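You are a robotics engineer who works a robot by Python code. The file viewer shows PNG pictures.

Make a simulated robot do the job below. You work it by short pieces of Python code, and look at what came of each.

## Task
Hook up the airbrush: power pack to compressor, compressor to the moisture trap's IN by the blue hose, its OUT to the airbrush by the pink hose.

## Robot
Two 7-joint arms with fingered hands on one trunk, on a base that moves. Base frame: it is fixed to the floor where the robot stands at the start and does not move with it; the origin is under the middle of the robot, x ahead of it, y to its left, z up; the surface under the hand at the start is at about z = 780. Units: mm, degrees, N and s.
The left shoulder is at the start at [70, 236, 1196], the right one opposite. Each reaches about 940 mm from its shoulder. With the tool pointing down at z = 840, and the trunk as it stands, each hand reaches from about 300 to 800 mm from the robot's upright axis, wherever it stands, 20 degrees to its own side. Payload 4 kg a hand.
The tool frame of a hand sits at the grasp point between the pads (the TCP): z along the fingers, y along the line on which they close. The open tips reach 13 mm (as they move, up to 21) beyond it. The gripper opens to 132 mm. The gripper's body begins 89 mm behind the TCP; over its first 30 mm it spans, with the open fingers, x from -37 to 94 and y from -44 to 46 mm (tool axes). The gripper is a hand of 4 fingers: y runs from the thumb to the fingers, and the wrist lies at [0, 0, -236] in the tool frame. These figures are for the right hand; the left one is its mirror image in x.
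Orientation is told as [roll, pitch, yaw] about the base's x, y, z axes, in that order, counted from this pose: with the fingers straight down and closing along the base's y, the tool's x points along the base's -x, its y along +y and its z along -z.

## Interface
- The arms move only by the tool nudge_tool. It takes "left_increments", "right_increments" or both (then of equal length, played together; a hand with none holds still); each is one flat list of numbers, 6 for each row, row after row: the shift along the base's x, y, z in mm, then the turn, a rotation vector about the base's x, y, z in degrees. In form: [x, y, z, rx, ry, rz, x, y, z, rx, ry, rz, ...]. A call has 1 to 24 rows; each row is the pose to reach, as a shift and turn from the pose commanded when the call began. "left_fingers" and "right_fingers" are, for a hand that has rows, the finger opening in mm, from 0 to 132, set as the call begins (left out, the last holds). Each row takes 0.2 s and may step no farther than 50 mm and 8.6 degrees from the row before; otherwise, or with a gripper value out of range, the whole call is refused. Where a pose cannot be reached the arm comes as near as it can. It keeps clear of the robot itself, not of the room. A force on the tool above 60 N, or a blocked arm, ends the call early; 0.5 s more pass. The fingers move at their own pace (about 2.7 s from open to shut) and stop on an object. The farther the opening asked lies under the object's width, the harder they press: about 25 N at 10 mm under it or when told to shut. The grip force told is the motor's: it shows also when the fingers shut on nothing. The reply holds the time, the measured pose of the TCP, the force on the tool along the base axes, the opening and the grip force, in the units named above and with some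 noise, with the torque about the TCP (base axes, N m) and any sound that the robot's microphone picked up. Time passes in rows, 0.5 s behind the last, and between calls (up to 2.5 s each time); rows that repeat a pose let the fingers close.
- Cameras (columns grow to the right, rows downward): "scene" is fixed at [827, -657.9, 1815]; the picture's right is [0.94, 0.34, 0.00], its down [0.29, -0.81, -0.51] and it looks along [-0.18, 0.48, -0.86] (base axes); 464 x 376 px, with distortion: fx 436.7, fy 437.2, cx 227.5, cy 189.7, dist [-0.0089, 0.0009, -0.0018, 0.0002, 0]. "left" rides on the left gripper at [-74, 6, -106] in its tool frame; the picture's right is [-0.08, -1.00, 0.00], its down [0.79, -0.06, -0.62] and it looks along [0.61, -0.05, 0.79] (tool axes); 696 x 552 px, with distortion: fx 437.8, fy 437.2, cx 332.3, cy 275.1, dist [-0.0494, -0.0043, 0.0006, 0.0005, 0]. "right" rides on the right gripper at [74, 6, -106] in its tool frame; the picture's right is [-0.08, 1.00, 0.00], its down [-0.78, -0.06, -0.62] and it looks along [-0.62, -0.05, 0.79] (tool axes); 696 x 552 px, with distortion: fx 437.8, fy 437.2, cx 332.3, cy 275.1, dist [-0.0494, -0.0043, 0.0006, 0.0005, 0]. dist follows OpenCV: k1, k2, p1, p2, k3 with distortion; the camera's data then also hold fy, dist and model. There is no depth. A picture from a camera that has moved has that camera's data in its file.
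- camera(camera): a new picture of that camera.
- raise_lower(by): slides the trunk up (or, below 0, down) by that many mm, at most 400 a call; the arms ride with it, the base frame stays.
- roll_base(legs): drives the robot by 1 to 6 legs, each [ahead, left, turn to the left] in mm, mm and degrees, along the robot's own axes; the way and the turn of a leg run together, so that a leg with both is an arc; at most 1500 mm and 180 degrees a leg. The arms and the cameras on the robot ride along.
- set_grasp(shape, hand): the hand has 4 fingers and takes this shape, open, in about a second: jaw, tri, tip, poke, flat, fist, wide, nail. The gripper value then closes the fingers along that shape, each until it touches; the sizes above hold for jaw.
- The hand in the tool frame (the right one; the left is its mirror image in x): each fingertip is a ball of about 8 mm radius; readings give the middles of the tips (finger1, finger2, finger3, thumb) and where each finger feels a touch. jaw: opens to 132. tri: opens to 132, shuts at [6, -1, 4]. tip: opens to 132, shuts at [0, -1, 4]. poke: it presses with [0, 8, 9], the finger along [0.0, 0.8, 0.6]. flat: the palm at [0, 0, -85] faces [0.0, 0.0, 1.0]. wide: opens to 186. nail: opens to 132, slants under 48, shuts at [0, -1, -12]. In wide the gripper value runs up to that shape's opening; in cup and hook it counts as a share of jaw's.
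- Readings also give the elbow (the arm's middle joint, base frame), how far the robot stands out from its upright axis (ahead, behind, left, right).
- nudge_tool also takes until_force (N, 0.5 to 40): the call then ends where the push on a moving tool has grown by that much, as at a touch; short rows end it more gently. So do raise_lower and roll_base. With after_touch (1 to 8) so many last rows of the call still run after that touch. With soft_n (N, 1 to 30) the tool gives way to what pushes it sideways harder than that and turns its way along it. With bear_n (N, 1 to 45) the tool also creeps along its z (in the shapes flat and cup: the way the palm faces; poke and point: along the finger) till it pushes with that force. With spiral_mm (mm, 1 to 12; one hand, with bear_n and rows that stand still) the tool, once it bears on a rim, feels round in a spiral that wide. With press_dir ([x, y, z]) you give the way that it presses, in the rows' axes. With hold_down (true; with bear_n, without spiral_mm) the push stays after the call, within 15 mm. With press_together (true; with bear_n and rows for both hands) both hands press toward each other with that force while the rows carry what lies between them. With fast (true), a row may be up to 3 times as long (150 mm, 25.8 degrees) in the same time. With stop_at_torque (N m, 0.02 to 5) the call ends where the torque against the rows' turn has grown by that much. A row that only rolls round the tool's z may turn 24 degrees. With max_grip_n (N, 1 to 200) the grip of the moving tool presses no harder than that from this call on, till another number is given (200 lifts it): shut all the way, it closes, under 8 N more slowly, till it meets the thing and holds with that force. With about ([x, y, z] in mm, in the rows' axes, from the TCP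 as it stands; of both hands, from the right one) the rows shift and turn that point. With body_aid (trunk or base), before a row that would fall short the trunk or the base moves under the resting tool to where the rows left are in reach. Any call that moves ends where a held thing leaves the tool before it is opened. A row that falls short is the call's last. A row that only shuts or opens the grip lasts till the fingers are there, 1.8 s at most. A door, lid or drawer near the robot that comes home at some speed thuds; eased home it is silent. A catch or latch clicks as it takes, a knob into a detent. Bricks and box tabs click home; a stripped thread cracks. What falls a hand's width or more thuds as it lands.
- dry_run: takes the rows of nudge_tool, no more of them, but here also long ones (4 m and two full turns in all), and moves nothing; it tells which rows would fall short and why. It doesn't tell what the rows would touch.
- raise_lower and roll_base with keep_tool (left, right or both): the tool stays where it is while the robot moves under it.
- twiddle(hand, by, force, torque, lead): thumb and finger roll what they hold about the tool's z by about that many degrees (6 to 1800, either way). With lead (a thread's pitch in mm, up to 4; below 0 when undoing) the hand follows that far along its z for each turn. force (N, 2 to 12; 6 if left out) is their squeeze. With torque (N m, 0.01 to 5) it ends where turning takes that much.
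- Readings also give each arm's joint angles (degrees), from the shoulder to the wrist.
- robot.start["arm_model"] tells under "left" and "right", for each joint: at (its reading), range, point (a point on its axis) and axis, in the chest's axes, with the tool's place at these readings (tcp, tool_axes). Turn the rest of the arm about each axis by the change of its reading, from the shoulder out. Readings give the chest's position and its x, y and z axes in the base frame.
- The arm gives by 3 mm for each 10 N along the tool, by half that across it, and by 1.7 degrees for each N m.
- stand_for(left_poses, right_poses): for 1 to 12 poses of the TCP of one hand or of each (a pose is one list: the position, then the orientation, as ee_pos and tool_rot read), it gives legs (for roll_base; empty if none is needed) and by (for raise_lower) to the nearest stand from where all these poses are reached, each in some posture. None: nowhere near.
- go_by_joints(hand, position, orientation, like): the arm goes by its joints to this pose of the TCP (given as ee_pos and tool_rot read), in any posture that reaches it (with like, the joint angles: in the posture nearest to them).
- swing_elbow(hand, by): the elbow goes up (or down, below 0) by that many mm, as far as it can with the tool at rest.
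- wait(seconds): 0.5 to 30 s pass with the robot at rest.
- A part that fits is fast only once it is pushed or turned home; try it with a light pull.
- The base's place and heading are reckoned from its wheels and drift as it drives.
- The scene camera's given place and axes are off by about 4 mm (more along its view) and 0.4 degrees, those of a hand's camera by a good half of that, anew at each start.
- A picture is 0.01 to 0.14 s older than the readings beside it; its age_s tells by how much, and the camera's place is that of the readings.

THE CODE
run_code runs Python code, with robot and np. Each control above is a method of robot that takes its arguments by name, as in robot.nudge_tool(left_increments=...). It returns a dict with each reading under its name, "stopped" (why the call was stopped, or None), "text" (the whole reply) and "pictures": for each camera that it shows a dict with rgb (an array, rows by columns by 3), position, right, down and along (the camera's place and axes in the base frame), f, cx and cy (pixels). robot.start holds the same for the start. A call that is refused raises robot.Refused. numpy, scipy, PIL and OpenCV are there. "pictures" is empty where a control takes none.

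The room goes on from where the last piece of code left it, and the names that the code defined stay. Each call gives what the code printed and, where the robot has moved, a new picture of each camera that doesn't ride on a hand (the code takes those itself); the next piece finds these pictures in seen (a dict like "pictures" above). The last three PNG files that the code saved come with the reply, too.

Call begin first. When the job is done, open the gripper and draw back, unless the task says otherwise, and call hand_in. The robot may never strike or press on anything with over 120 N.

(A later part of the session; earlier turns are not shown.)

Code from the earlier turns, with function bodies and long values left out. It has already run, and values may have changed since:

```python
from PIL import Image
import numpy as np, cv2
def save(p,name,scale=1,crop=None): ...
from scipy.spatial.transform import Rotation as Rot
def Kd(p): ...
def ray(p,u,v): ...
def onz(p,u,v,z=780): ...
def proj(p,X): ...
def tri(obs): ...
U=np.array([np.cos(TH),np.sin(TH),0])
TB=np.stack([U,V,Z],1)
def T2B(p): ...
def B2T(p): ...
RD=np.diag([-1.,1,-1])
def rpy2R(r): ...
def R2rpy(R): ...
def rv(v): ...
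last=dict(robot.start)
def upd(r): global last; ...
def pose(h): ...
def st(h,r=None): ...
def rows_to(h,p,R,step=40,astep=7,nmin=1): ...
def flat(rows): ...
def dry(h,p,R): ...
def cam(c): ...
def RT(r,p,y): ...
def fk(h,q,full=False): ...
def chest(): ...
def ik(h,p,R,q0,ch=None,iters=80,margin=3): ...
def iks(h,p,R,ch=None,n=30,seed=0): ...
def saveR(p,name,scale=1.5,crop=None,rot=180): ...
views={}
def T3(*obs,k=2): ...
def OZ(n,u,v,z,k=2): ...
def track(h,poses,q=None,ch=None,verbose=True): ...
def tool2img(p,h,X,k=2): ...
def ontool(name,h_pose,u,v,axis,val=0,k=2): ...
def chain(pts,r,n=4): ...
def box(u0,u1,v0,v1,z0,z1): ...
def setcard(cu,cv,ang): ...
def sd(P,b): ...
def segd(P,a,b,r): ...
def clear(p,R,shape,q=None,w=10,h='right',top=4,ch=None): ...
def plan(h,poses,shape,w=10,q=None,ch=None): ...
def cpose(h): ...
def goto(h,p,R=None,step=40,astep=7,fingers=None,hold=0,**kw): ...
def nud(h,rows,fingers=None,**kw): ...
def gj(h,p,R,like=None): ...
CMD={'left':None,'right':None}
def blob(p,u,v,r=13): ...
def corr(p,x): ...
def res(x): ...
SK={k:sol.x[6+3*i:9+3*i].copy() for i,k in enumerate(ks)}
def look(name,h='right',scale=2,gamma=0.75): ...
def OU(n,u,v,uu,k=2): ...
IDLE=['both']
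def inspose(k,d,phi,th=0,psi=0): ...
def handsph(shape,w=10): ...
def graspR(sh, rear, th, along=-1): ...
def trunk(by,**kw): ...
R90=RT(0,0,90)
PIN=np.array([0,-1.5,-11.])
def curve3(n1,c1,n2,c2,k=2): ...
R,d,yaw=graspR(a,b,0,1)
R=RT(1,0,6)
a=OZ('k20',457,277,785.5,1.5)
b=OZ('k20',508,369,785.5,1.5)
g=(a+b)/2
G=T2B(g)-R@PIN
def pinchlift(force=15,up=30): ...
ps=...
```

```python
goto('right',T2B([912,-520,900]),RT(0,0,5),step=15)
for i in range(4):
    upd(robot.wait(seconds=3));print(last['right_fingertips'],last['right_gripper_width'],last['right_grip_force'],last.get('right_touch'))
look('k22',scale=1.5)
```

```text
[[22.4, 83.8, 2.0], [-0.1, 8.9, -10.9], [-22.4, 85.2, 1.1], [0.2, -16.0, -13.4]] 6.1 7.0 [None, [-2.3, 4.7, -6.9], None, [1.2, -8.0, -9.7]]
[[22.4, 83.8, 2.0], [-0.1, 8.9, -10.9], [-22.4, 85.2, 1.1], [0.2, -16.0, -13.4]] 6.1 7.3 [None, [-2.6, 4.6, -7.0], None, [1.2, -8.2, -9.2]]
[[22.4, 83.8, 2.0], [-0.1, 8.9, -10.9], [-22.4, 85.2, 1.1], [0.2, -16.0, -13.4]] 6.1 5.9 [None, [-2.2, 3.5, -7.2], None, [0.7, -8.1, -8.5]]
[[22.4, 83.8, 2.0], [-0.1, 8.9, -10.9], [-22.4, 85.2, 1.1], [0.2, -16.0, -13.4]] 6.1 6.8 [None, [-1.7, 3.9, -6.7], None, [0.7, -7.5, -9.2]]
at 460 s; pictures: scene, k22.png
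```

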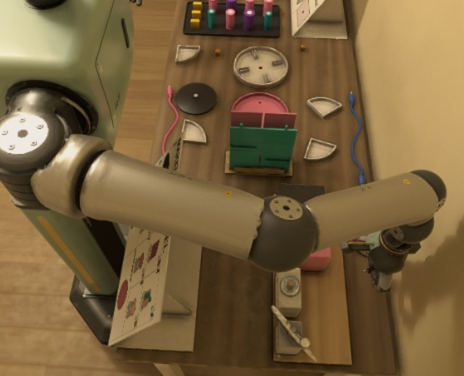

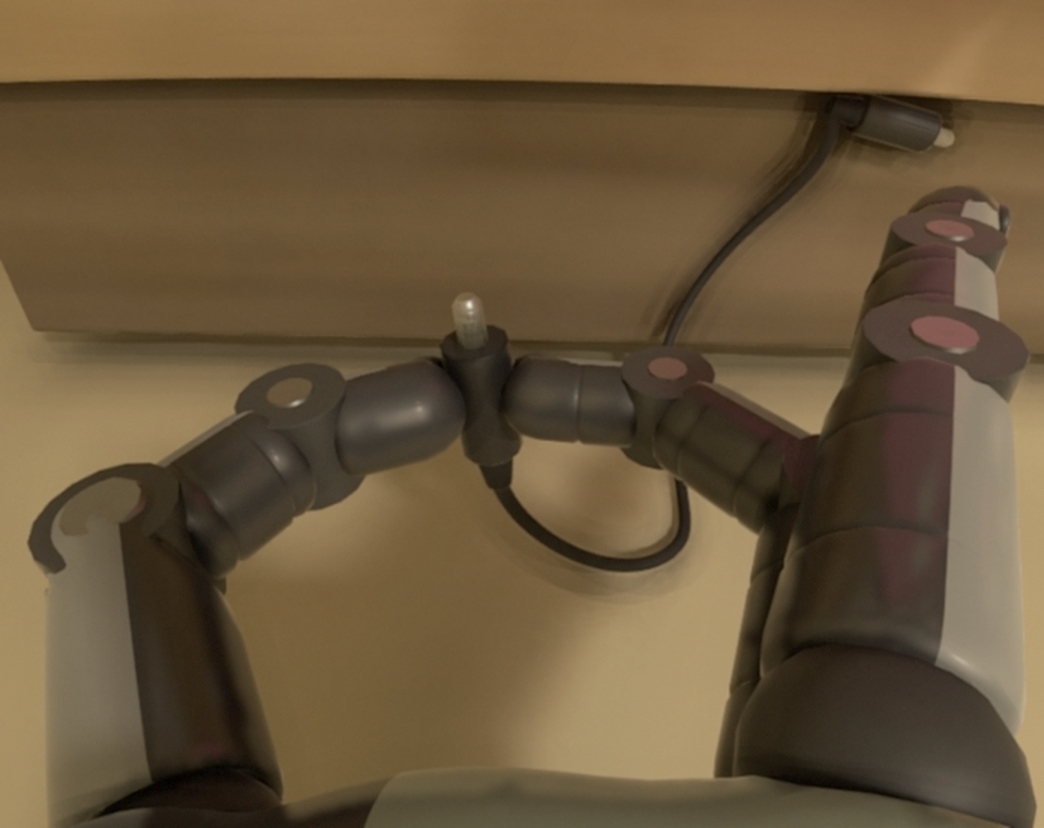

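```python
class Bad(Exception):pass
def go(h,P,R=None,**kw):
    r=goto(h,T2B(P),R,**kw)
    if r['bad']:st(h);raise Bad(str(P))
    return r
try:
    go('right',[880,-480,1000],RT(0,0,40),step=20);go('right',[870,-470,1100],R90,step=20)
    r=trunk(100);assert not r['stopped']
    go('right',[760,-440,1215],R90,step=14);go('right',[630,-380,1200],R90,step=14);upd(robot.wait(seconds=1.5));st('right')
except Bad as e:print('bad',e)
look('k23',scale=1.5)
```

```text
None [ 257.7 -305.3 1413.7]
right T [ 630.5 -379.7 1201.3] rpy [  0.    0.2 107.6] F_T [-0.5 -0.2 -0.5] w 5.4 g 6.6 elb [ 597.3 -656.6 1596.6] q [ 125.8   24.  -107.8  129.6  -67.2   23.3   14.8] stop None
at 474 s; pictures: scene, k23.png
```

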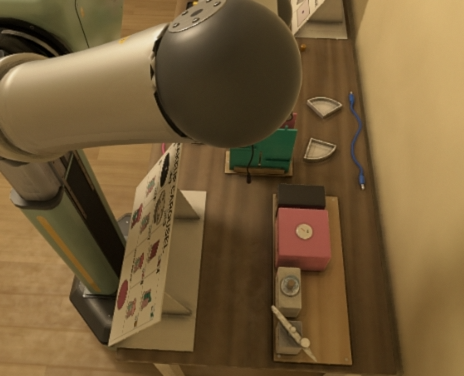

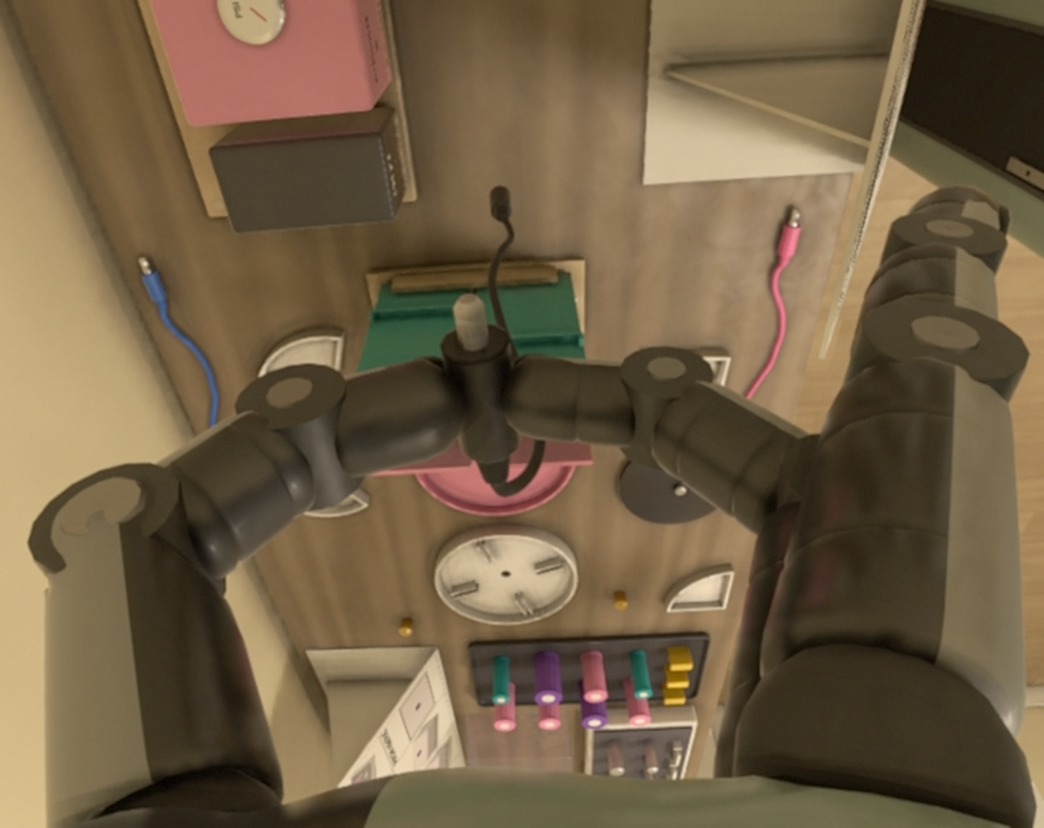

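```python
print(B2T(tri([(views['k23'],500/1.5,200/1.5),(seen['scene'],249,178)])[0]))
print('rib',OZ('k23',665,70,783,1.5),'cardBL',OZ('k23',644,184,783,1.5),OZ('k23',650,5,783,1.5))
try:
    go('right',[635,-360,1100],R90,step=15)
    go('right',[635,-420,1050],R90,step=12)
    go('right',[625,-520,960],R90,step=15)
    go('right',[605,-610,860],R90,step=15)
    go('right',[595,-645,815],R90,step=10,until_force=4);st('right')
except Bad as e:print('bad',e)
look('k24',scale=1.5)
```

```text
[ 624.5 -329.   953.2]
rib [ 508.6 -358.4  783. ] cardBL [ 519.5 -274.1  783. ] [ 521.9 -401.5  783. ]
right T [ 594.6 -645.4  815.2] rpy [ -0.3   0.2 107.4] F_T [ 0.3  1.  -0.2] w 5.4 g 6.7 elb [ 498.7 -829.5 1327.7] q [  68.3   59.7 -121.8  106.6  -42.4  -23.7  -50.7] stop None
at 487 s; pictures: scene, k24.png
```

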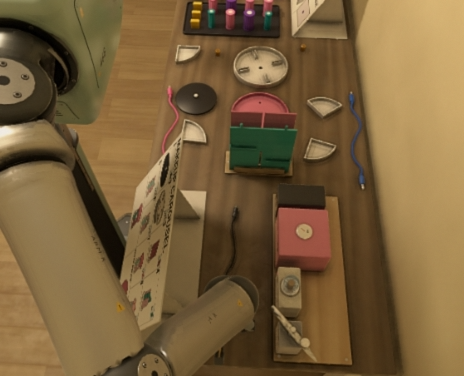

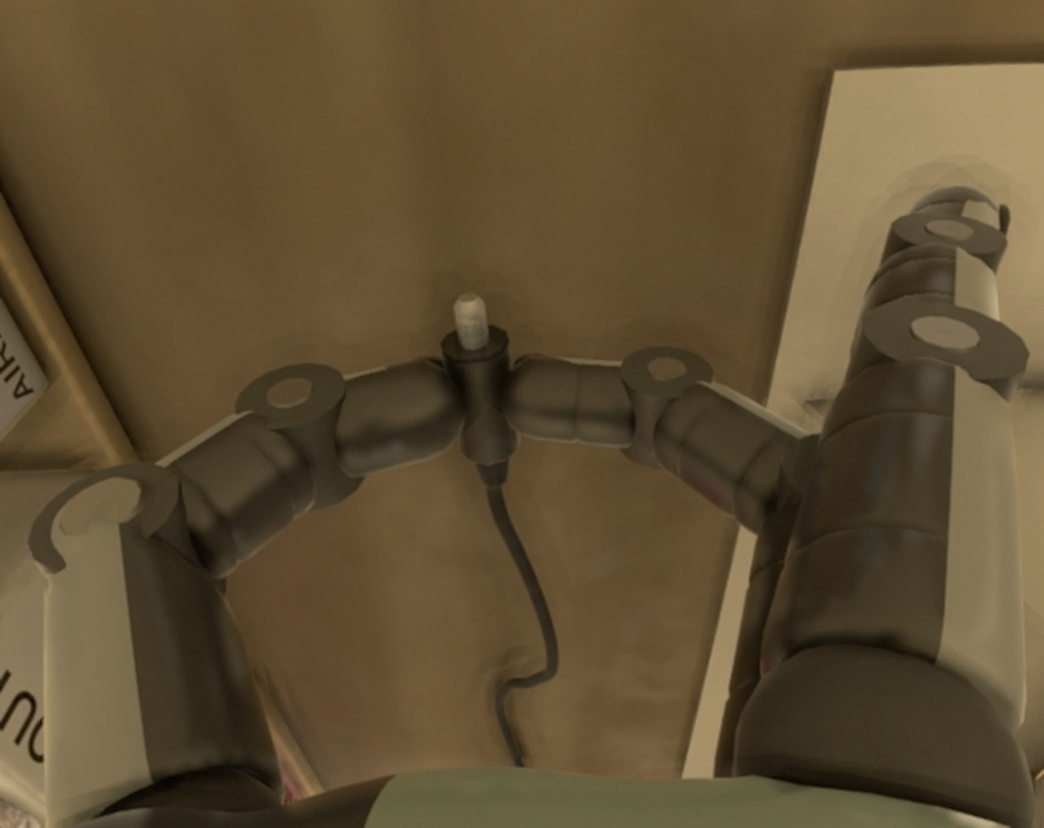

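```python
setcard(423,-482,-1)
Rp=TB@rv([0,8,0])@rpy2R([0,0,90])
go('right',[592,-652,800],Rp,step=6,until_force=4)
r=goto('right',T2B([592,-652,780]),Rp,step=2,until_force=2);st('right')
nud('right',[[0,0,0.5,0,0,0]]*4,30)
go('right',[615,-640,880],R90,step=15)
go('right',[635,-400,900],R90,step=25);st('right');look('k25',scale=1.5)
```

```text
STOP/short stopped in row 10 (right hand): the force on the tool changed by as much as was asked; the commanded pose now lies on the row's line, as far along as the tool got 1.9 0.5 []
right T [ 591.  -652.9  781.4] rpy [  7.6   0.  107.7] F_T [0.5 0.8 0. ] w 5.6 g 7.9 elb [ 522.3 -804.9 1305.8] q [  65.5   53.2 -121.2   95.2  -46.   -13.8  -51. ] stop stopped in row 10 (right hand): the force on the tool changed by as much as was asked; the commanded pose now lies on the row's line, as far along as the tool got
right T [ 636.4 -399.1  900.3] rpy [  0.1  -0.1 107.1] F_T [-0.  -0.1  0.3] w 29.6 g 0.1 elb [ 634.2 -661.5 1310.9] q [  73.8   25.1 -109.4  108.5  -69.2  -22.    -8.2] stop None
at 499 s; pictures: scene, k25.png
```

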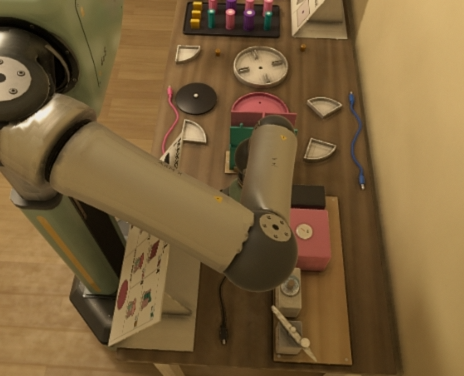

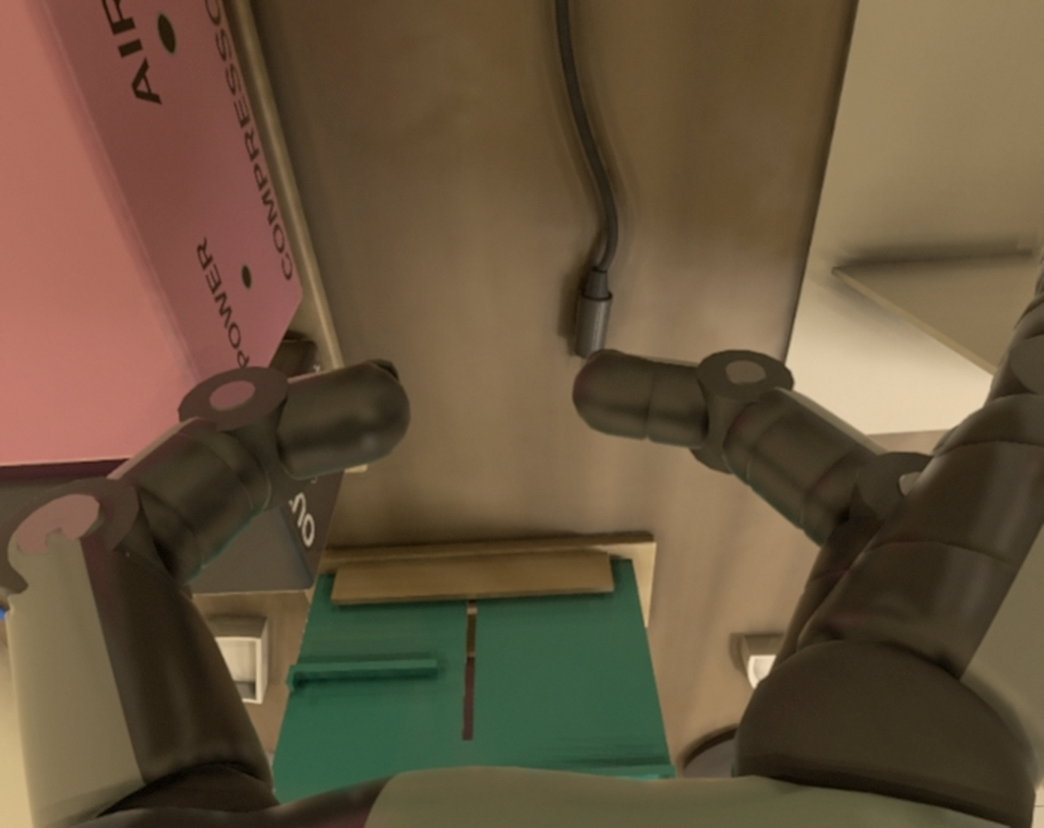

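```python
a=OZ('k25',590,345,785.5,1.5);b=OZ('k25',596,297,785.5,1.5);print(a,b,'rib',OZ('k25',835,270,783,1.5),OZ('k25',1030,251,783,1.5),'edge',OZ('k25',856,5,783,1.5),OZ('k25',788,360,783,1.5))
go('right',[612,-372,850],RT(0,0,80),step=15,until_force=3);look('k26',scale=1.5)
```

```text
[ 602.9 -332.3  785.5] [ 600.7 -353.7  785.5] rib [ 509.9 -357.2  783. ] [ 435.1 -360.6  783. ] edge [ 522.3 -446.3  783. ] [ 520.4 -317.1  783. ]
at 502 s; pictures: scene, k26.png
```

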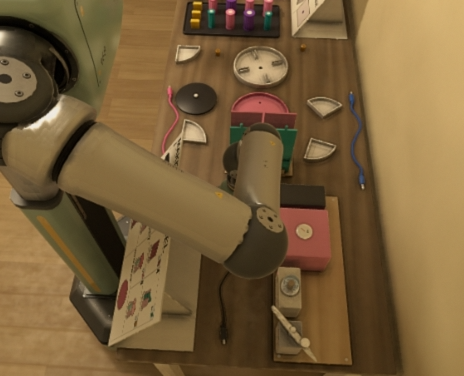

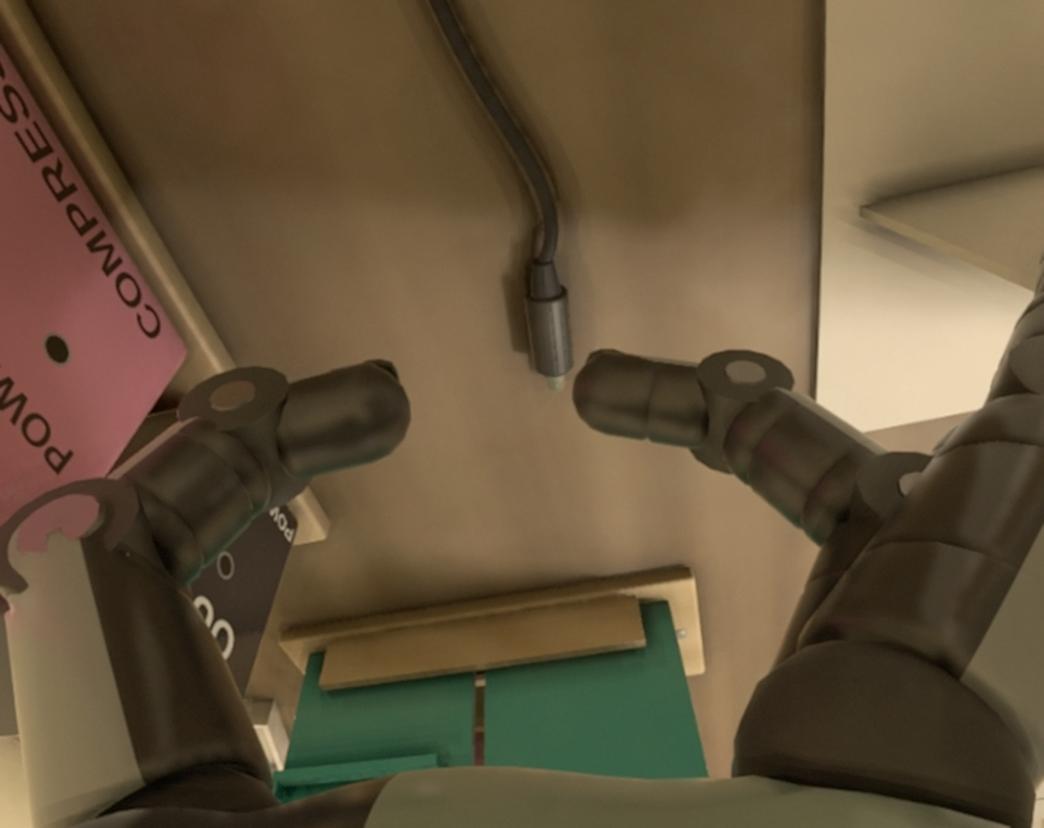

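```python
b=OZ('k26',546,297,785.5,1.5);a=OZ('k26',555,382,785.5,1.5);print(a,b,'rib',OZ('k26',862,212,783,1.5))
R,d,yaw=graspR(a,b,0,-1);g=b+d*6.5;g[2]=789;print(yaw,g)
R=TB@rv([0,1.5,0])@rpy2R([0,0,93]);G=T2B(g)-R@PIN
nud('right',[[0]*6]*2,24)
r=goto('right',G+[0,0,40],R,step=8,until_force=3)
r=goto('right',G+[0,0,10],R,step=4,until_force=2.5);st('right');look('k27',scale=1.5)
```

```text
[ 605.8 -323.   785.5] [ 602.2 -353.6  785.5] rib [ 511.5 -356.6  783. ]
83.31735561307158 [ 602.9 -347.1  789. ]
right T [ 601.8 -345.5  786.1] rpy [  1.7   0.  110.1] F_T [-0.5  0.6 -0.8] w 23.9 g 0.1 elb [ 618.8 -595.9 1241.7] q [  61.8   13.1 -115.4   90.1  -58.2  -25.9  -17.4] stop None
at 508 s; pictures: scene, k27.png
```

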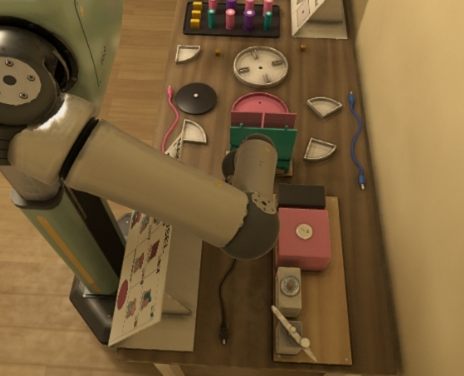

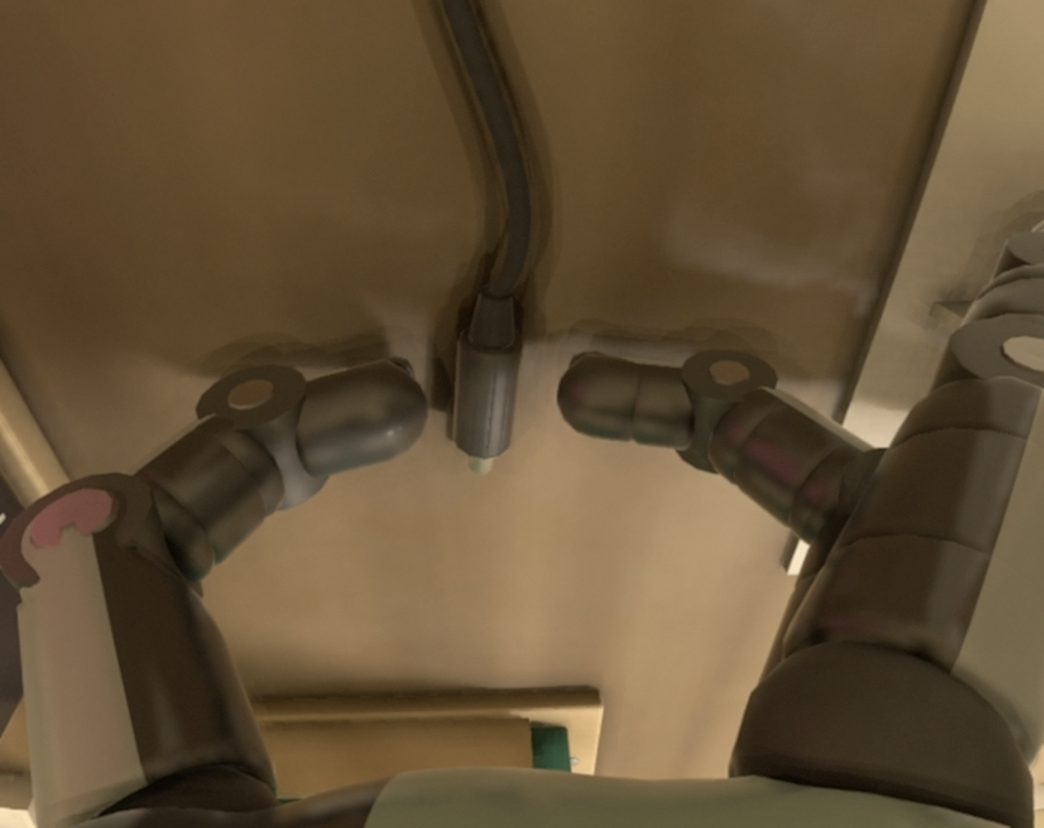

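```python
b=OZ('k27',491,342,785.5,1.5);a=OZ('k27',481,463,785.5,1.5);print(a,b)
def touchdown(G,R):
    r=goto('right',G-[0,0,6],R,step=1.5,until_force=3);st('right')
    p,_=cpose('right');nud('right',[[0,0,-1.5,0,0,0]]*4);print('pressed',last.get('right_mean force'),B2T(pose('right')[0]))
g=b+d*6.5;g[2]=789;G=T2B(g)-R@PIN
touchdown(G,R)
pinchlift(25);look('k28',scale=2);st('right');print(last['right_fingertips'],last.get('right_touch'))
```

```text
[ 604.8 -322.   785.5] [ 601.4 -353.8  785.5]
STOP/short stopped in row 9 (right hand): the force on the tool changed by as much as was asked; the commanded pose now lies on the row's line, as far along as the tool got 6.8 0.4 []
right T [ 602.3 -346.   778.4] rpy [  1.7   0.  110.1] F_T [-0.7 -0.5  1.8] w 24.4 g 0.1 elb [ 617.8 -593.1 1235.9] q [  61.    12.8 -115.8   88.5  -56.9  -26.   -18.7] stop stopped in row 9 (right hand): the force on the tool changed by as much as was asked; the commanded pose now lies on the row's line, as far along as the tool got
pressed [0.99, 0.3, 2.61] [ 600.3 -346.6  777.5]
right T [ 602.2 -346.2  807. ] rpy [  1.7   0.  110. ] F_T [-0.8 -1.1 -0.1] w 7.4 g 24.2 elb [ 624.3 -600.1 1250.2] q [  63.3   14.1 -114.    93.5  -60.9  -26.1  -15.1] stop None
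[[22.9, 80.7, 3.5], [-0.9, 10.1, -11.4], [-23.1, 79.2, 3.3], [-0.1, -14.1, -14.0]] [None, [0.5, 5.3, -12.3], None, [0.3, -7.3, -13.4]]
right T [ 602.3 -346.3  807. ] rpy [  1.7   0.  110. ] F_T [-0.2 -0.4  0. ] w 7.4 g 25.4 elb [ 624.3 -600.1 1250.2] q [  63.3   14.1 -114.    93.5  -60.9  -26.1  -15.1] stop None
[[22.9, 80.7, 3.5], [-0.9, 10.1, -11.4], [-23.1, 79.2, 3.3], [-0.1, -14.1, -14.0]] [None, [-0.1, 5.2, -11.4], None, [0.2, -8.2, -13.2]]
at 517 s; pictures: scene, k28.png
```

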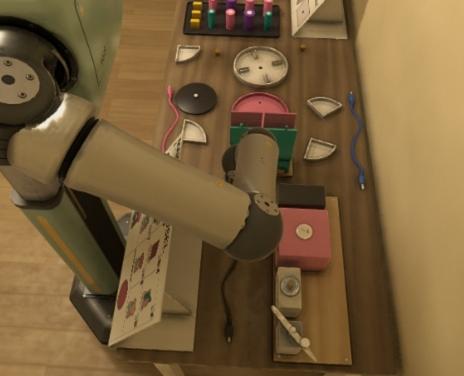

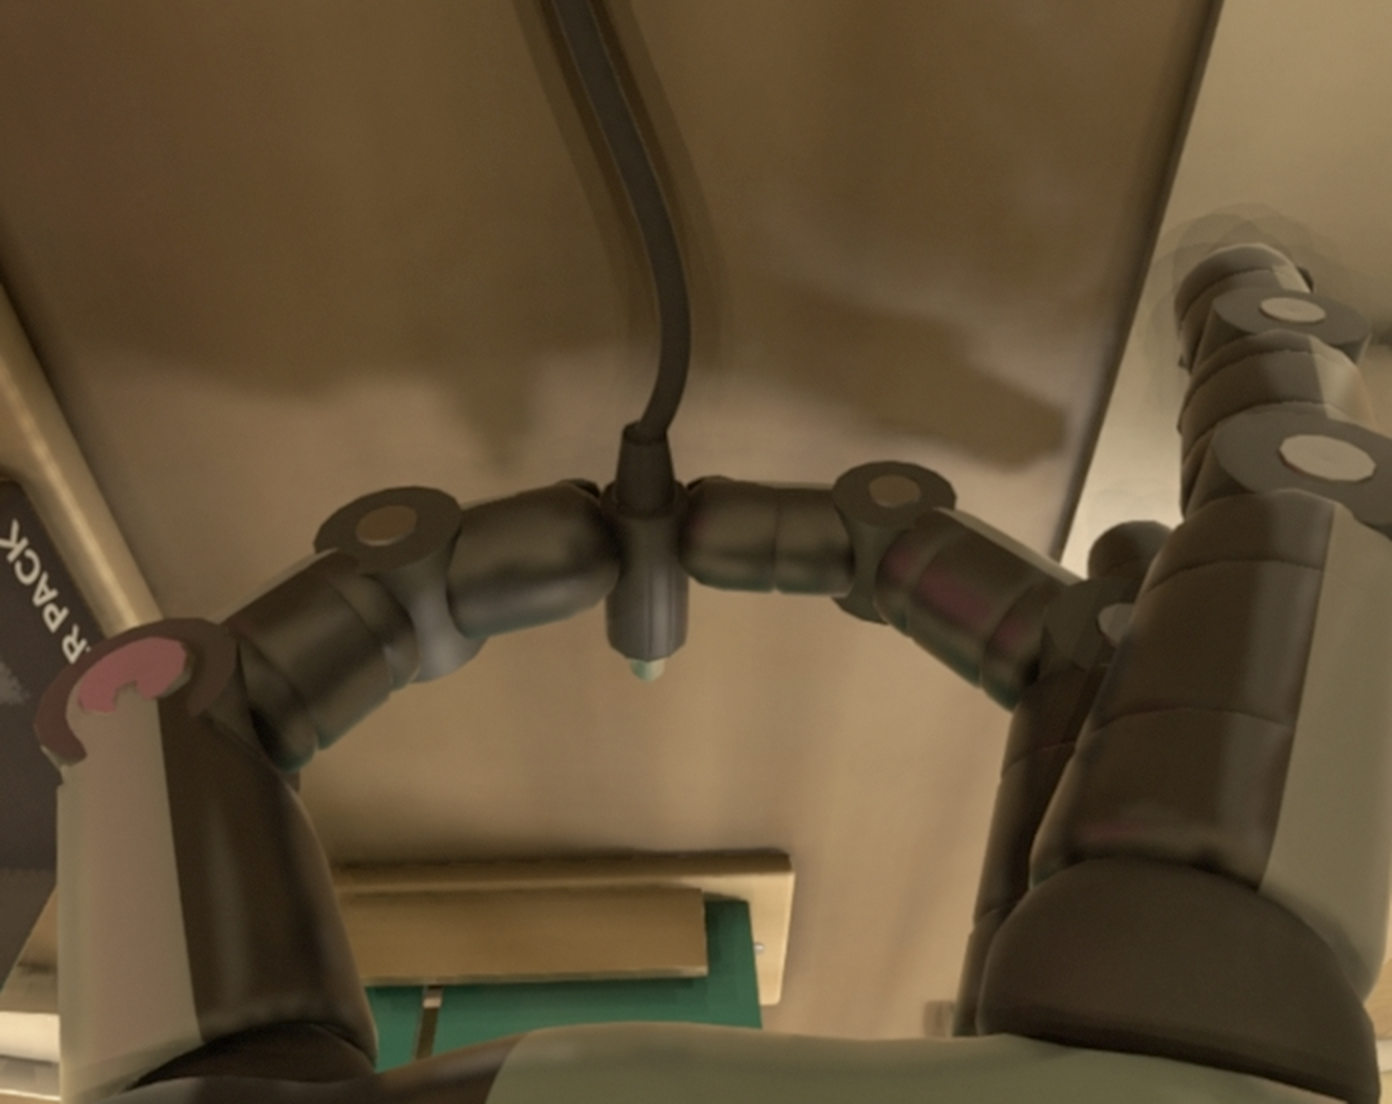

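```python
def zoom(name,c,half=60,s=8,gamma=0.55,draw=None):
    p=views[name];u0,v0=int(c[0]-half),int(c[1]-half)
    im=(255*(p['rgb'][v0:v0+2*half,u0:u0+2*half]/255.)**gamma).astype(np.uint8)
    im=cv2.resize(im,None,fx=s,fy=s,interpolation=cv2.INTER_CUBIC)
    for pts,col in (draw or []):
        q=((proj(p,pts)-[u0,v0]+.5)*s-.5).round().astype(np.int32)
        cv2.polylines(im,[q.reshape(-1,1,2)],False,col,1,cv2.LINE_AA)
    return im
def ring(c,ax,r):
    ax=ax/np.linalg.norm(ax);e1=np.cross(ax,[.3,.2,1]);e1/=np.linalg.norm(e1);e2=np.cross(ax,e1);t=np.linspace(0,2*np.pi,40)
    return c+r*(np.outer(np.cos(t),e1)+np.outer(np.sin(t),e2))
DIM={'blk':dict(L=26,r=5.5,tl=9.5,tr=2.75,rl=10,rr=2.6),'hose':dict(L=26,r=6.5,tl=14,tr=3.5,rl=10,rr=3.3)}
def plugdraw(rear,ax,kind):
    m=DIM[kind];ax=ax/np.linalg.norm(ax);g=(0,255,0)
    return [(ring(rear,ax,m['r']),g),(ring(rear+ax*m['L'],ax,m['r']),g),(ring(rear+ax*(m['L']+m['tl']),ax,m['tr']*.8),(255,255,0)),(ring(rear-ax*m['rl'],ax,m['rr']),(0,255,255))]
b=OZ('k27',491,341,785.5,1.5);a=OZ('k27',481,463,785.5,1.5)
i1=zoom('k27',(323,258),70,6,draw=plugdraw(T2B(b),T2B(a-b),'blk'))
hp=views['k28']['tool']
rt=ontool('k28',hp,646,500,2,-12.5);tt=ontool('k28',hp,647,668,2,-12.5);print(rt,tt)
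def W(hp,X):return hp[0]+hp[1]@np.array(X,float)
i2=zoom('k28',(323,275),70,6,draw=plugdraw(W(hp,rt),hp[1]@(tt-rt),'blk'))
Image.fromarray(np.hstack([i1,i2])).save('a.png')
```

```text
[ 10.2  -0.4 -12.5] [-21.6  -3.1 -12.5]
at 517 s; pictures: a.png
```

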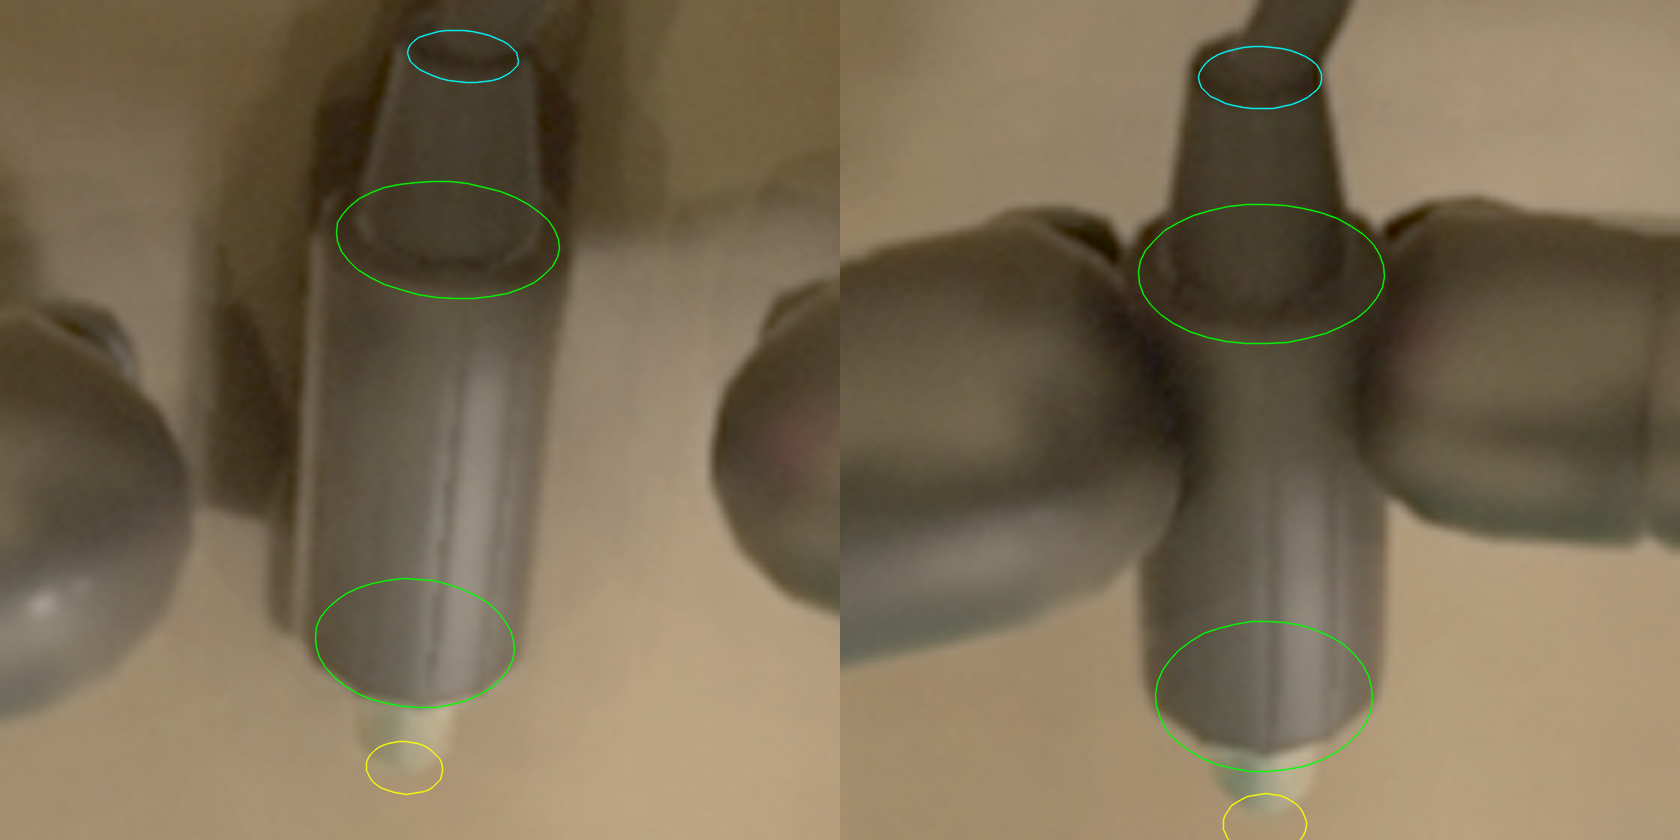

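```python
DIM['blk'].update(r=6.25,tl=9)
def inhand(name,tippx,rearpx,z=-11.5,pitch=0):
    hp=views[name]['tool'];rt=ontool(name,hp,*rearpx,2,z,k=1);tt=ontool(name,hp,*tippx,2,z+35*np.sin(np.radians(pitch)),k=1)
    ax=(tt-rt)/np.linalg.norm(tt-rt);print('rear',rt,'tip',tt,'len',np.linalg.norm(tt-rt),'yaw',np.degrees(np.arctan2(-ax[1],-ax[0])));return tt,ax
TIP,AX=inhand('k28',(323.1,336.1),(321.8,249.3))
def insR(phi,psi=0,th=0):
    # tool orientation that lays the plug axis along +u, rolled by phi
    A=Rot.align_vectors([[-1,0,0]],[AX])[0].as_matrix()
    return TB@rv([phi,0,0])@rv([0,-th,0])@rv([0,0,psi])@RD@A
def insP(k,gap,R,dv=0,dz=0): return T2B(SK[k]+[-gap,dv,dz])-R@TIP
IDLE[0]='crept';Ri=insR(25)
ps=[(T2B([610,-350,850]),RT(0,0,60)),(T2B([620,-340,850]),RT(10,0,25)),(insP('pOUT',30,Ri),Ri),(insP('pOUT',12,Ri),Ri),(insP('pOUT',-9,Ri),Ri)]
plan('right',ps,'nail');IDLE[0]='open';print(clear(*ps[-1],'nail',w=24,top=6))
```

```text
rear [  9.7  -0.8 -11.5] tip [-23.7  -3.3 -11.5] len 33.40131151026847 yaw 4.3813256493971435
[ 610. -350.  850.] e0 [  63.   18. -106.   99.  -70.  -29.   20.] [(41, 'th', 'comp'), (52, 'f23', 'rib1'), (57, 'th', 'pack'), (58, 'f-23', 'table')]
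[ 620. -340.  850.] e0 [ 57.  25. -97.  98. -65. -24.  41.] [(44, 'f-23', 'rack'), (51, 'th', 'comp'), (64, 'f23', 'rack'), (68, 'th', 'pack')]
[ 652.7 -307.6  824.6] e0 [ 48.  30. -91.  93. -45. -20.  40.] [(18, 'f-23', 'rack'), (22, 'f23', 'rack'), (31, 'body', 'comp'), (33, 'f-23', 'pack')]
[ 670.7 -307.6  824.6] e0 [ 49.  29. -90.  90. -46. -18.  39.] [(18, 'body', 'comp'), (18, 'f-23', 'rack'), (19, 'f-23', 'pack'), (22, 'f23', 'rack')]
[ 691.7 -307.6  824.6] e0 [ 50.  28. -90.  86. -47. -15.  38.] [(1, 'th', 'comp'), (3, 'th', 'pack'), (7, 'f0', 'pack'), (10, 'body', 'comp')]
[(1, 'th', 'comp'), (3, 'th', 'pack'), (5, 'f-23', 'rack'), (7, 'f0', 'pack'), (8, 'f23', 'rack'), (10, 'body', 'comp')]
at 517 s; pictures: none, as the robot has not moved
```

```python
TIP,AX=inhand('k28',(323.1,336.1),(321.8,249.3),z=-11.5,pitch=2);Ri=insR(25)
go('right',[610,-350,850],RT(0,0,60),step=12);go('right',[620,-340,850],RT(10,0,25),step=12)
r=goto('right',insP('pOUT',30,Ri),Ri,step=10,until_force=4);st('right')
r=goto('right',insP('pOUT',12,Ri),Ri,step=4,until_force=3,hold=2);st('right');look('i1',scale=2)
def show(name,k,half=70,s=7,out='a.png'):
    hp=views[name]['tool'];c=proj(views[name],W(hp,TIP))[0]
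    dr=[(ring(T2B(SK[k]),U,3.3),(255,0,0)),(ring(W(hp,TIP),hp[1]@AX,2),(255,255,0))]
    Image.fromarray(np.hstack([zoom(name,c,half,s),zoom(name,c,half,s,draw=dr)])).save(out);print('origin',int(c[0]-half),int(c[1]-half),'tip T',B2T(W(hp,TIP))-SK[k])
show('i1','pOUT',60,6)
```

```text
rear [  9.7  -0.8 -11.5] tip [-24.9  -3.4 -10.3] len 34.67894681650128 yaw 4.443324915186503
right T [ 651.7 -308.4  824.7] rpy [24.8 -3.9 20.6] F_T [ 0.4 -0.  -0.6] w 7.0 g 24.8 elb [ 552.  -698.1 1201.5] q [ 47.3  31.4 -91.3  95.3 -42.9 -23.   39.7] stop None
right T [ 668.5 -309.7  822.9] rpy [24.8 -3.8 20.8] F_T [ 0.8 -0.4 -0.2] w 7.0 g 25.1 elb [ 560.7 -689.5 1207.7] q [ 49.   30.3 -91.9  92.4 -42.9 -20.6  39.4] stop None
origin 262 276 tip T [-13.5  -1.9  -1.9]
at 528 s; pictures: scene, i1.png, a.png
```

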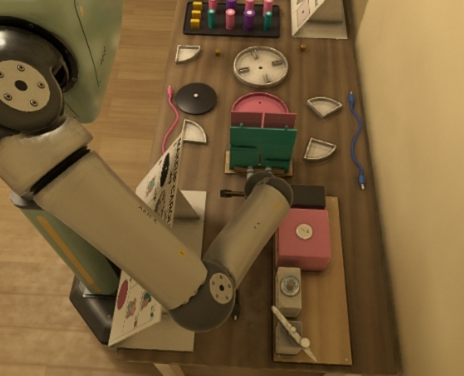

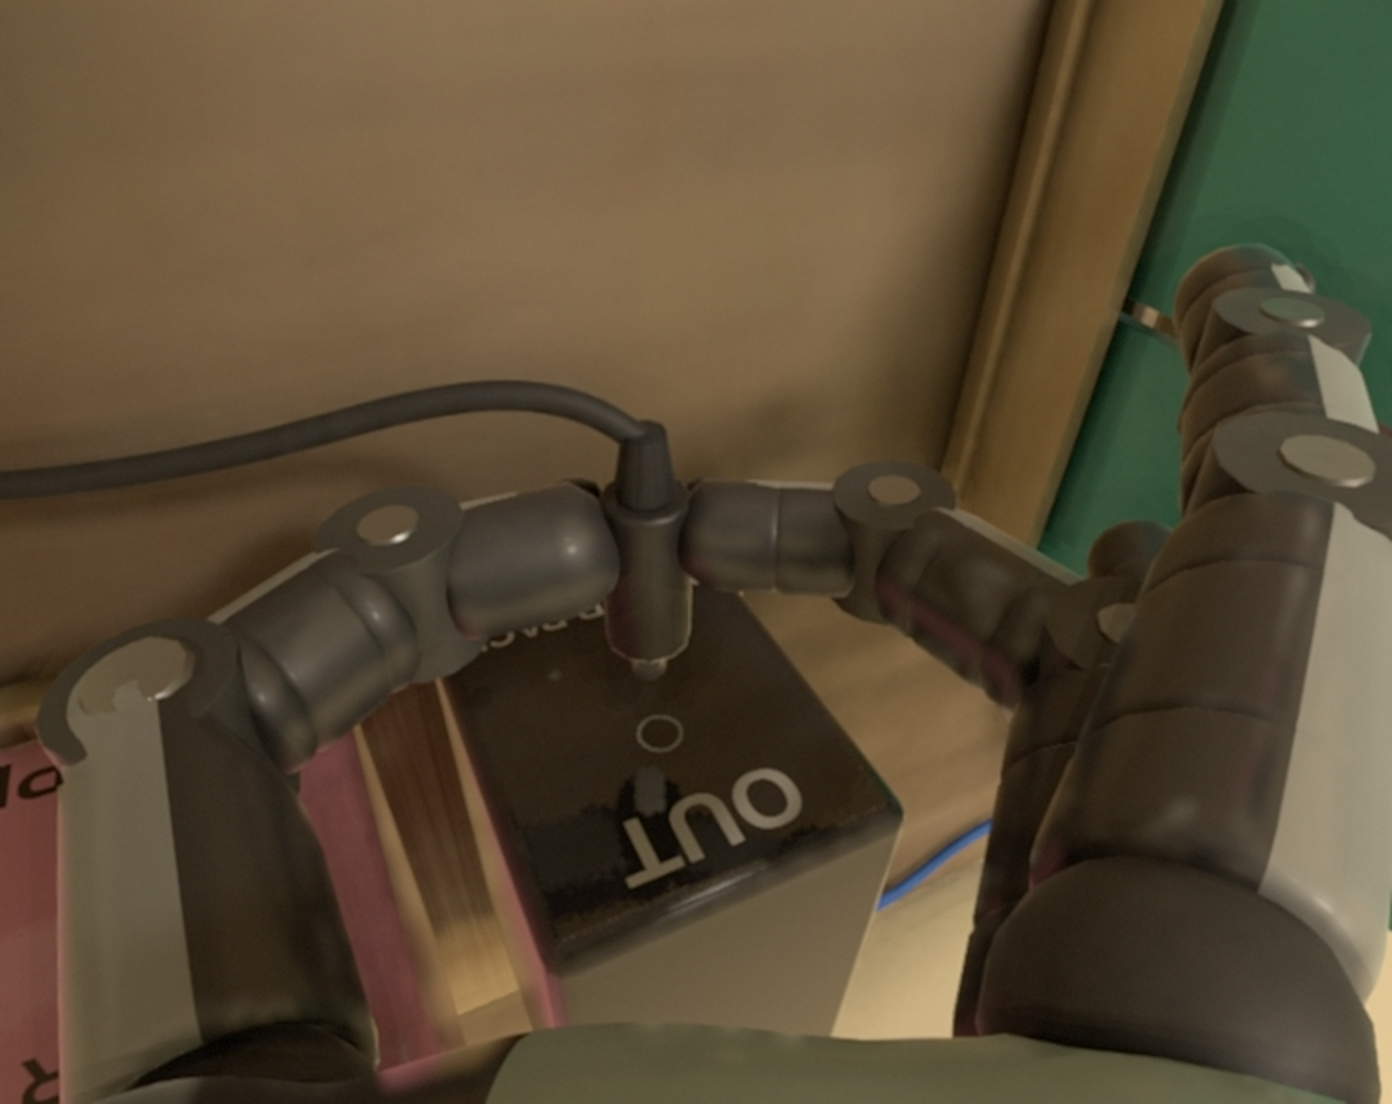

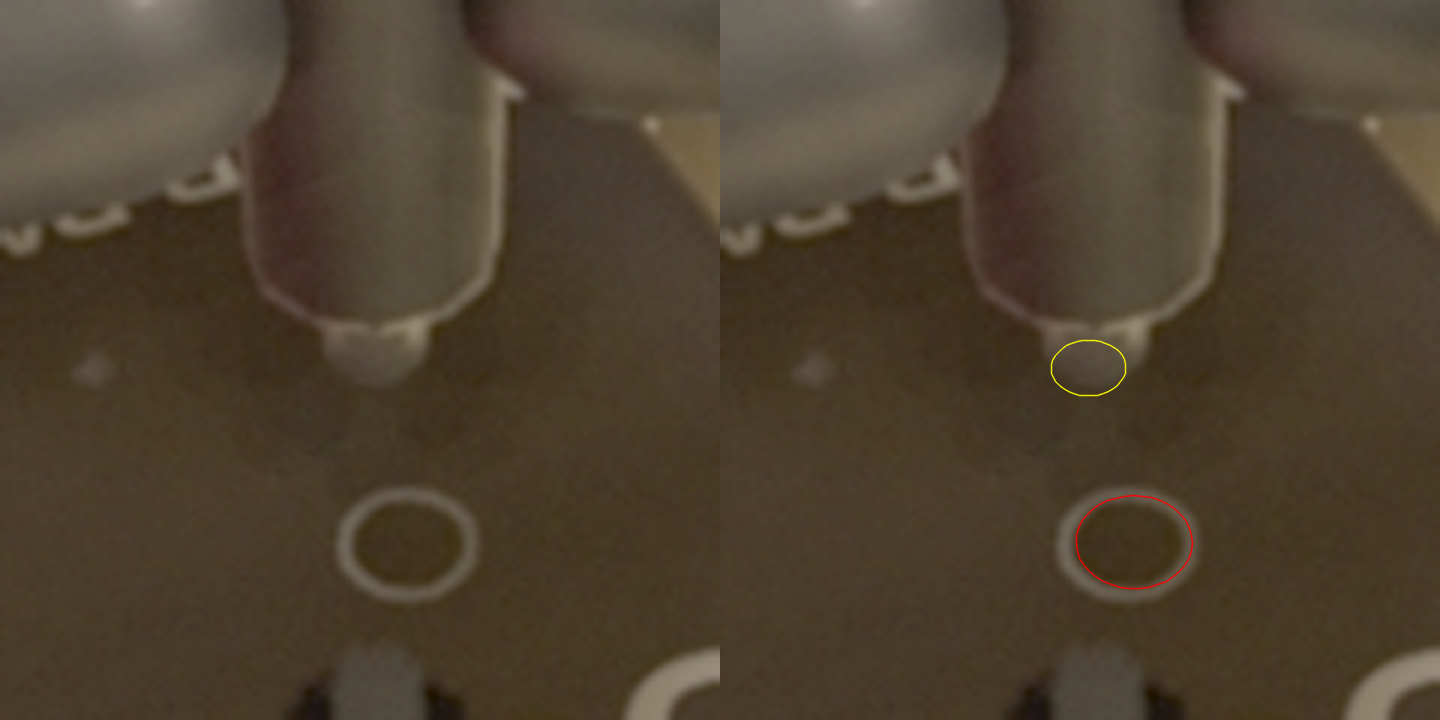

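```python
def mpose(h,n=3):
    ps=[];Rs=[]
    for i in range(n):
        upd(robot.wait(seconds=0.5));p,R=pose(h);ps.append(p);Rs.append(R)
    return np.mean(ps,0),Rot.from_matrix(Rs).mean().as_matrix()
def fine(h,p,R,it=3,tol=0.5,uf=4):
    for i in range(it):
        pm,Rm=mpose(h,2);d=p-pm;w=Rot.from_matrix(R@Rm.T).as_rotvec(degrees=True)
        if np.linalg.norm(d)<tol and np.linalg.norm(w)<0.5:break
        n=max(1,int(np.ceil(np.linalg.norm(d)/3)))
        rows=[list(d*j/n)+list(w*j/n) for j in range(1,n+1)];r=nud(h,rows+[rows[-1]],until_force=uf)
        if r['stopped']:print(r['stopped']);break
    pm,Rm=mpose(h,2);print('fine err',B2T(pm-p),Rot.from_matrix(Rm@R.T).as_rotvec(degrees=True));CMD[h]=(pm,Rm);return pm,Rm
TIP,AX=inhand('i1',(262+376/6-.4,276+364/6-.4),(322.3,249.3),z=-11.5,pitch=2);Ri=insR(25)
SK['pOUT']=SK['pOUT']+[0,-0.3,0.3]
fine('right',insP('pOUT',3,Ri),Ri);look('i2',scale=0);show('i2','pOUT',50,7);st('right')
```

```text
rear [ 10.   -0.6 -11.5] tip [-24.7  -3.  -10.3] len 34.77228213379529 yaw 4.009273130128464
fine err [-1.5  0.1 -1.8] [0.  0.1 0.4]
origin 272 283 tip T [-4.4  0.2 -1.9]
right T [ 677.5 -308.2  823.3] rpy [25.  -3.4 20.6] F_T [0.5 0.2 0. ] w 7.0 g 25.0 elb [ 565.5 -689.2 1207.8] q [ 49.4  29.5 -91.2  90.3 -43.7 -19.   39.2] stop None
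at 535 s; pictures: scene, a.png
```

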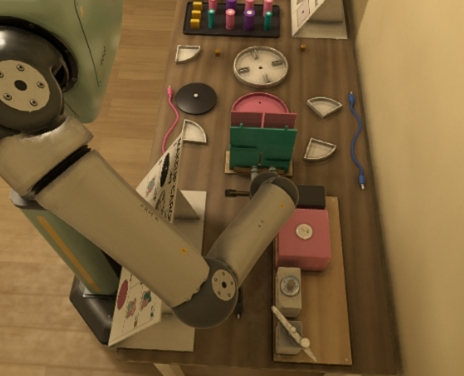

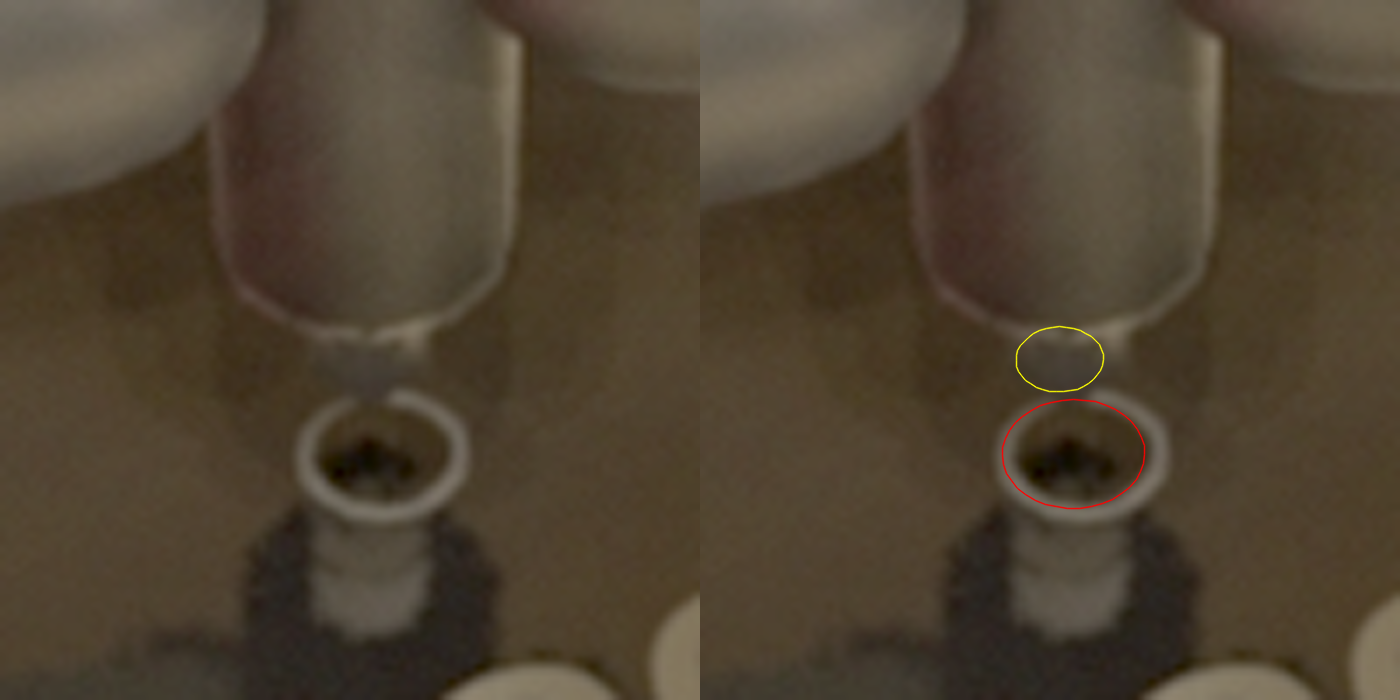

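```python
p0,_=mpose('right',3);print(B2T(p0))
for d in ([0,0,1.5],[0,0,0],[-1,0,0],[0,0,1.]):
    r=nud('right',[list(T2B(d))+[0,0,0]]*3);p,_=mpose('right',3);print(d,B2T(p-p0),[l for l in r['text'].split('\n') if ':' not in l[:30]])
print(r['text'])
```

```text
[ 677.5 -308.2  823.3]
[0, 0, 1.5] [ 2.7 -0.1  3.1] ["right joints allow a turn about the tool's z of: [190.0, -240.0]"]
[0, 0, 0] [ 2.7 -0.1  3.1] ["right joints allow a turn about the tool's z of: [190.0, -240.0]"]
[-1, 0, 0] [ 0.8 -0.4  3.3] ["right joints allow a turn about the tool's z of: [190.0, -240.0]"]
[0, 0, 1.0] [ 0.9 -0.4  3.4] ["right joints allow a turn about the tool's z of: [190.0, -240.0]"]
time: 544.2
left_ee_pos: [227.8, 373.6, 1110.8]
left_tool_rot: [0.0, -0.1, 156.7]
left_ft_force: [0.2, -0.1, 0.3]
left_mean force: [0.2, 0.34, 0.46]
left_ft_torque: [0.03, -0.05, -0.02]
left_gripper_width: 131.7
left_grip_force: 0.1
left_shape: jaw
left_fingertips: [[-22.8, 74.4, 4.9], [-0.2, 74.6, 4.8], [23.3, 74.0, 4.8], [0.3, -76.1, 5.1]]
left_joint angles: [54.8, 143.4, -87.9, 126.2, -57.6, 10.9, -53.9]
left_elbow: [58.6, 187.0, 1567.6]
right_ee_pos: [739.6, -91.6, 826.7]
right_tool_rot: [25.0, -3.4, 20.6]
right_ft_force: [-0.6, -0.5, -0.1]
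right_mean force: [-0.11, -0.03, -0.06]
right_ft_torque: [0.0, -0.01, 0.03]
right_gripper_width: 7.0
right_grip_force: 25.2
right_shape: nail
right_fingertips: [[22.9, 80.7, 3.5], [-0.9, 10.1, -11.4], [-23.1, 79.2, 3.3], [-0.1, -14.1, -14.0]]
right_touch: [-, [-0.3, 5.0, -11.9], -, [0.4, -7.4, -12.9]]
right_joint angles: [49.6, 29.7, -91.0, 91.0, -44.1, -19.2, 39.7]
right_elbow: [745.2, -490.6, 1210.2]
right joints allow a turn about the tool's z of: [190.0, -240.0]
trunk travel left (down, up): [-895.0, 45.0]
robot x, y, heading: [332.7, -216.6, 17.1]
stands out: [496.0, 288.0, 669.0, 447.0]
chest position: [335.7, -214.7, 1415.4]
chest axes: [[0.9556, 0.2946, -0.0014], [-0.2946, 0.9556, -0.0013], [0.0009, 0.0017, 1.0]]
at 546 s; pictures: scene
```

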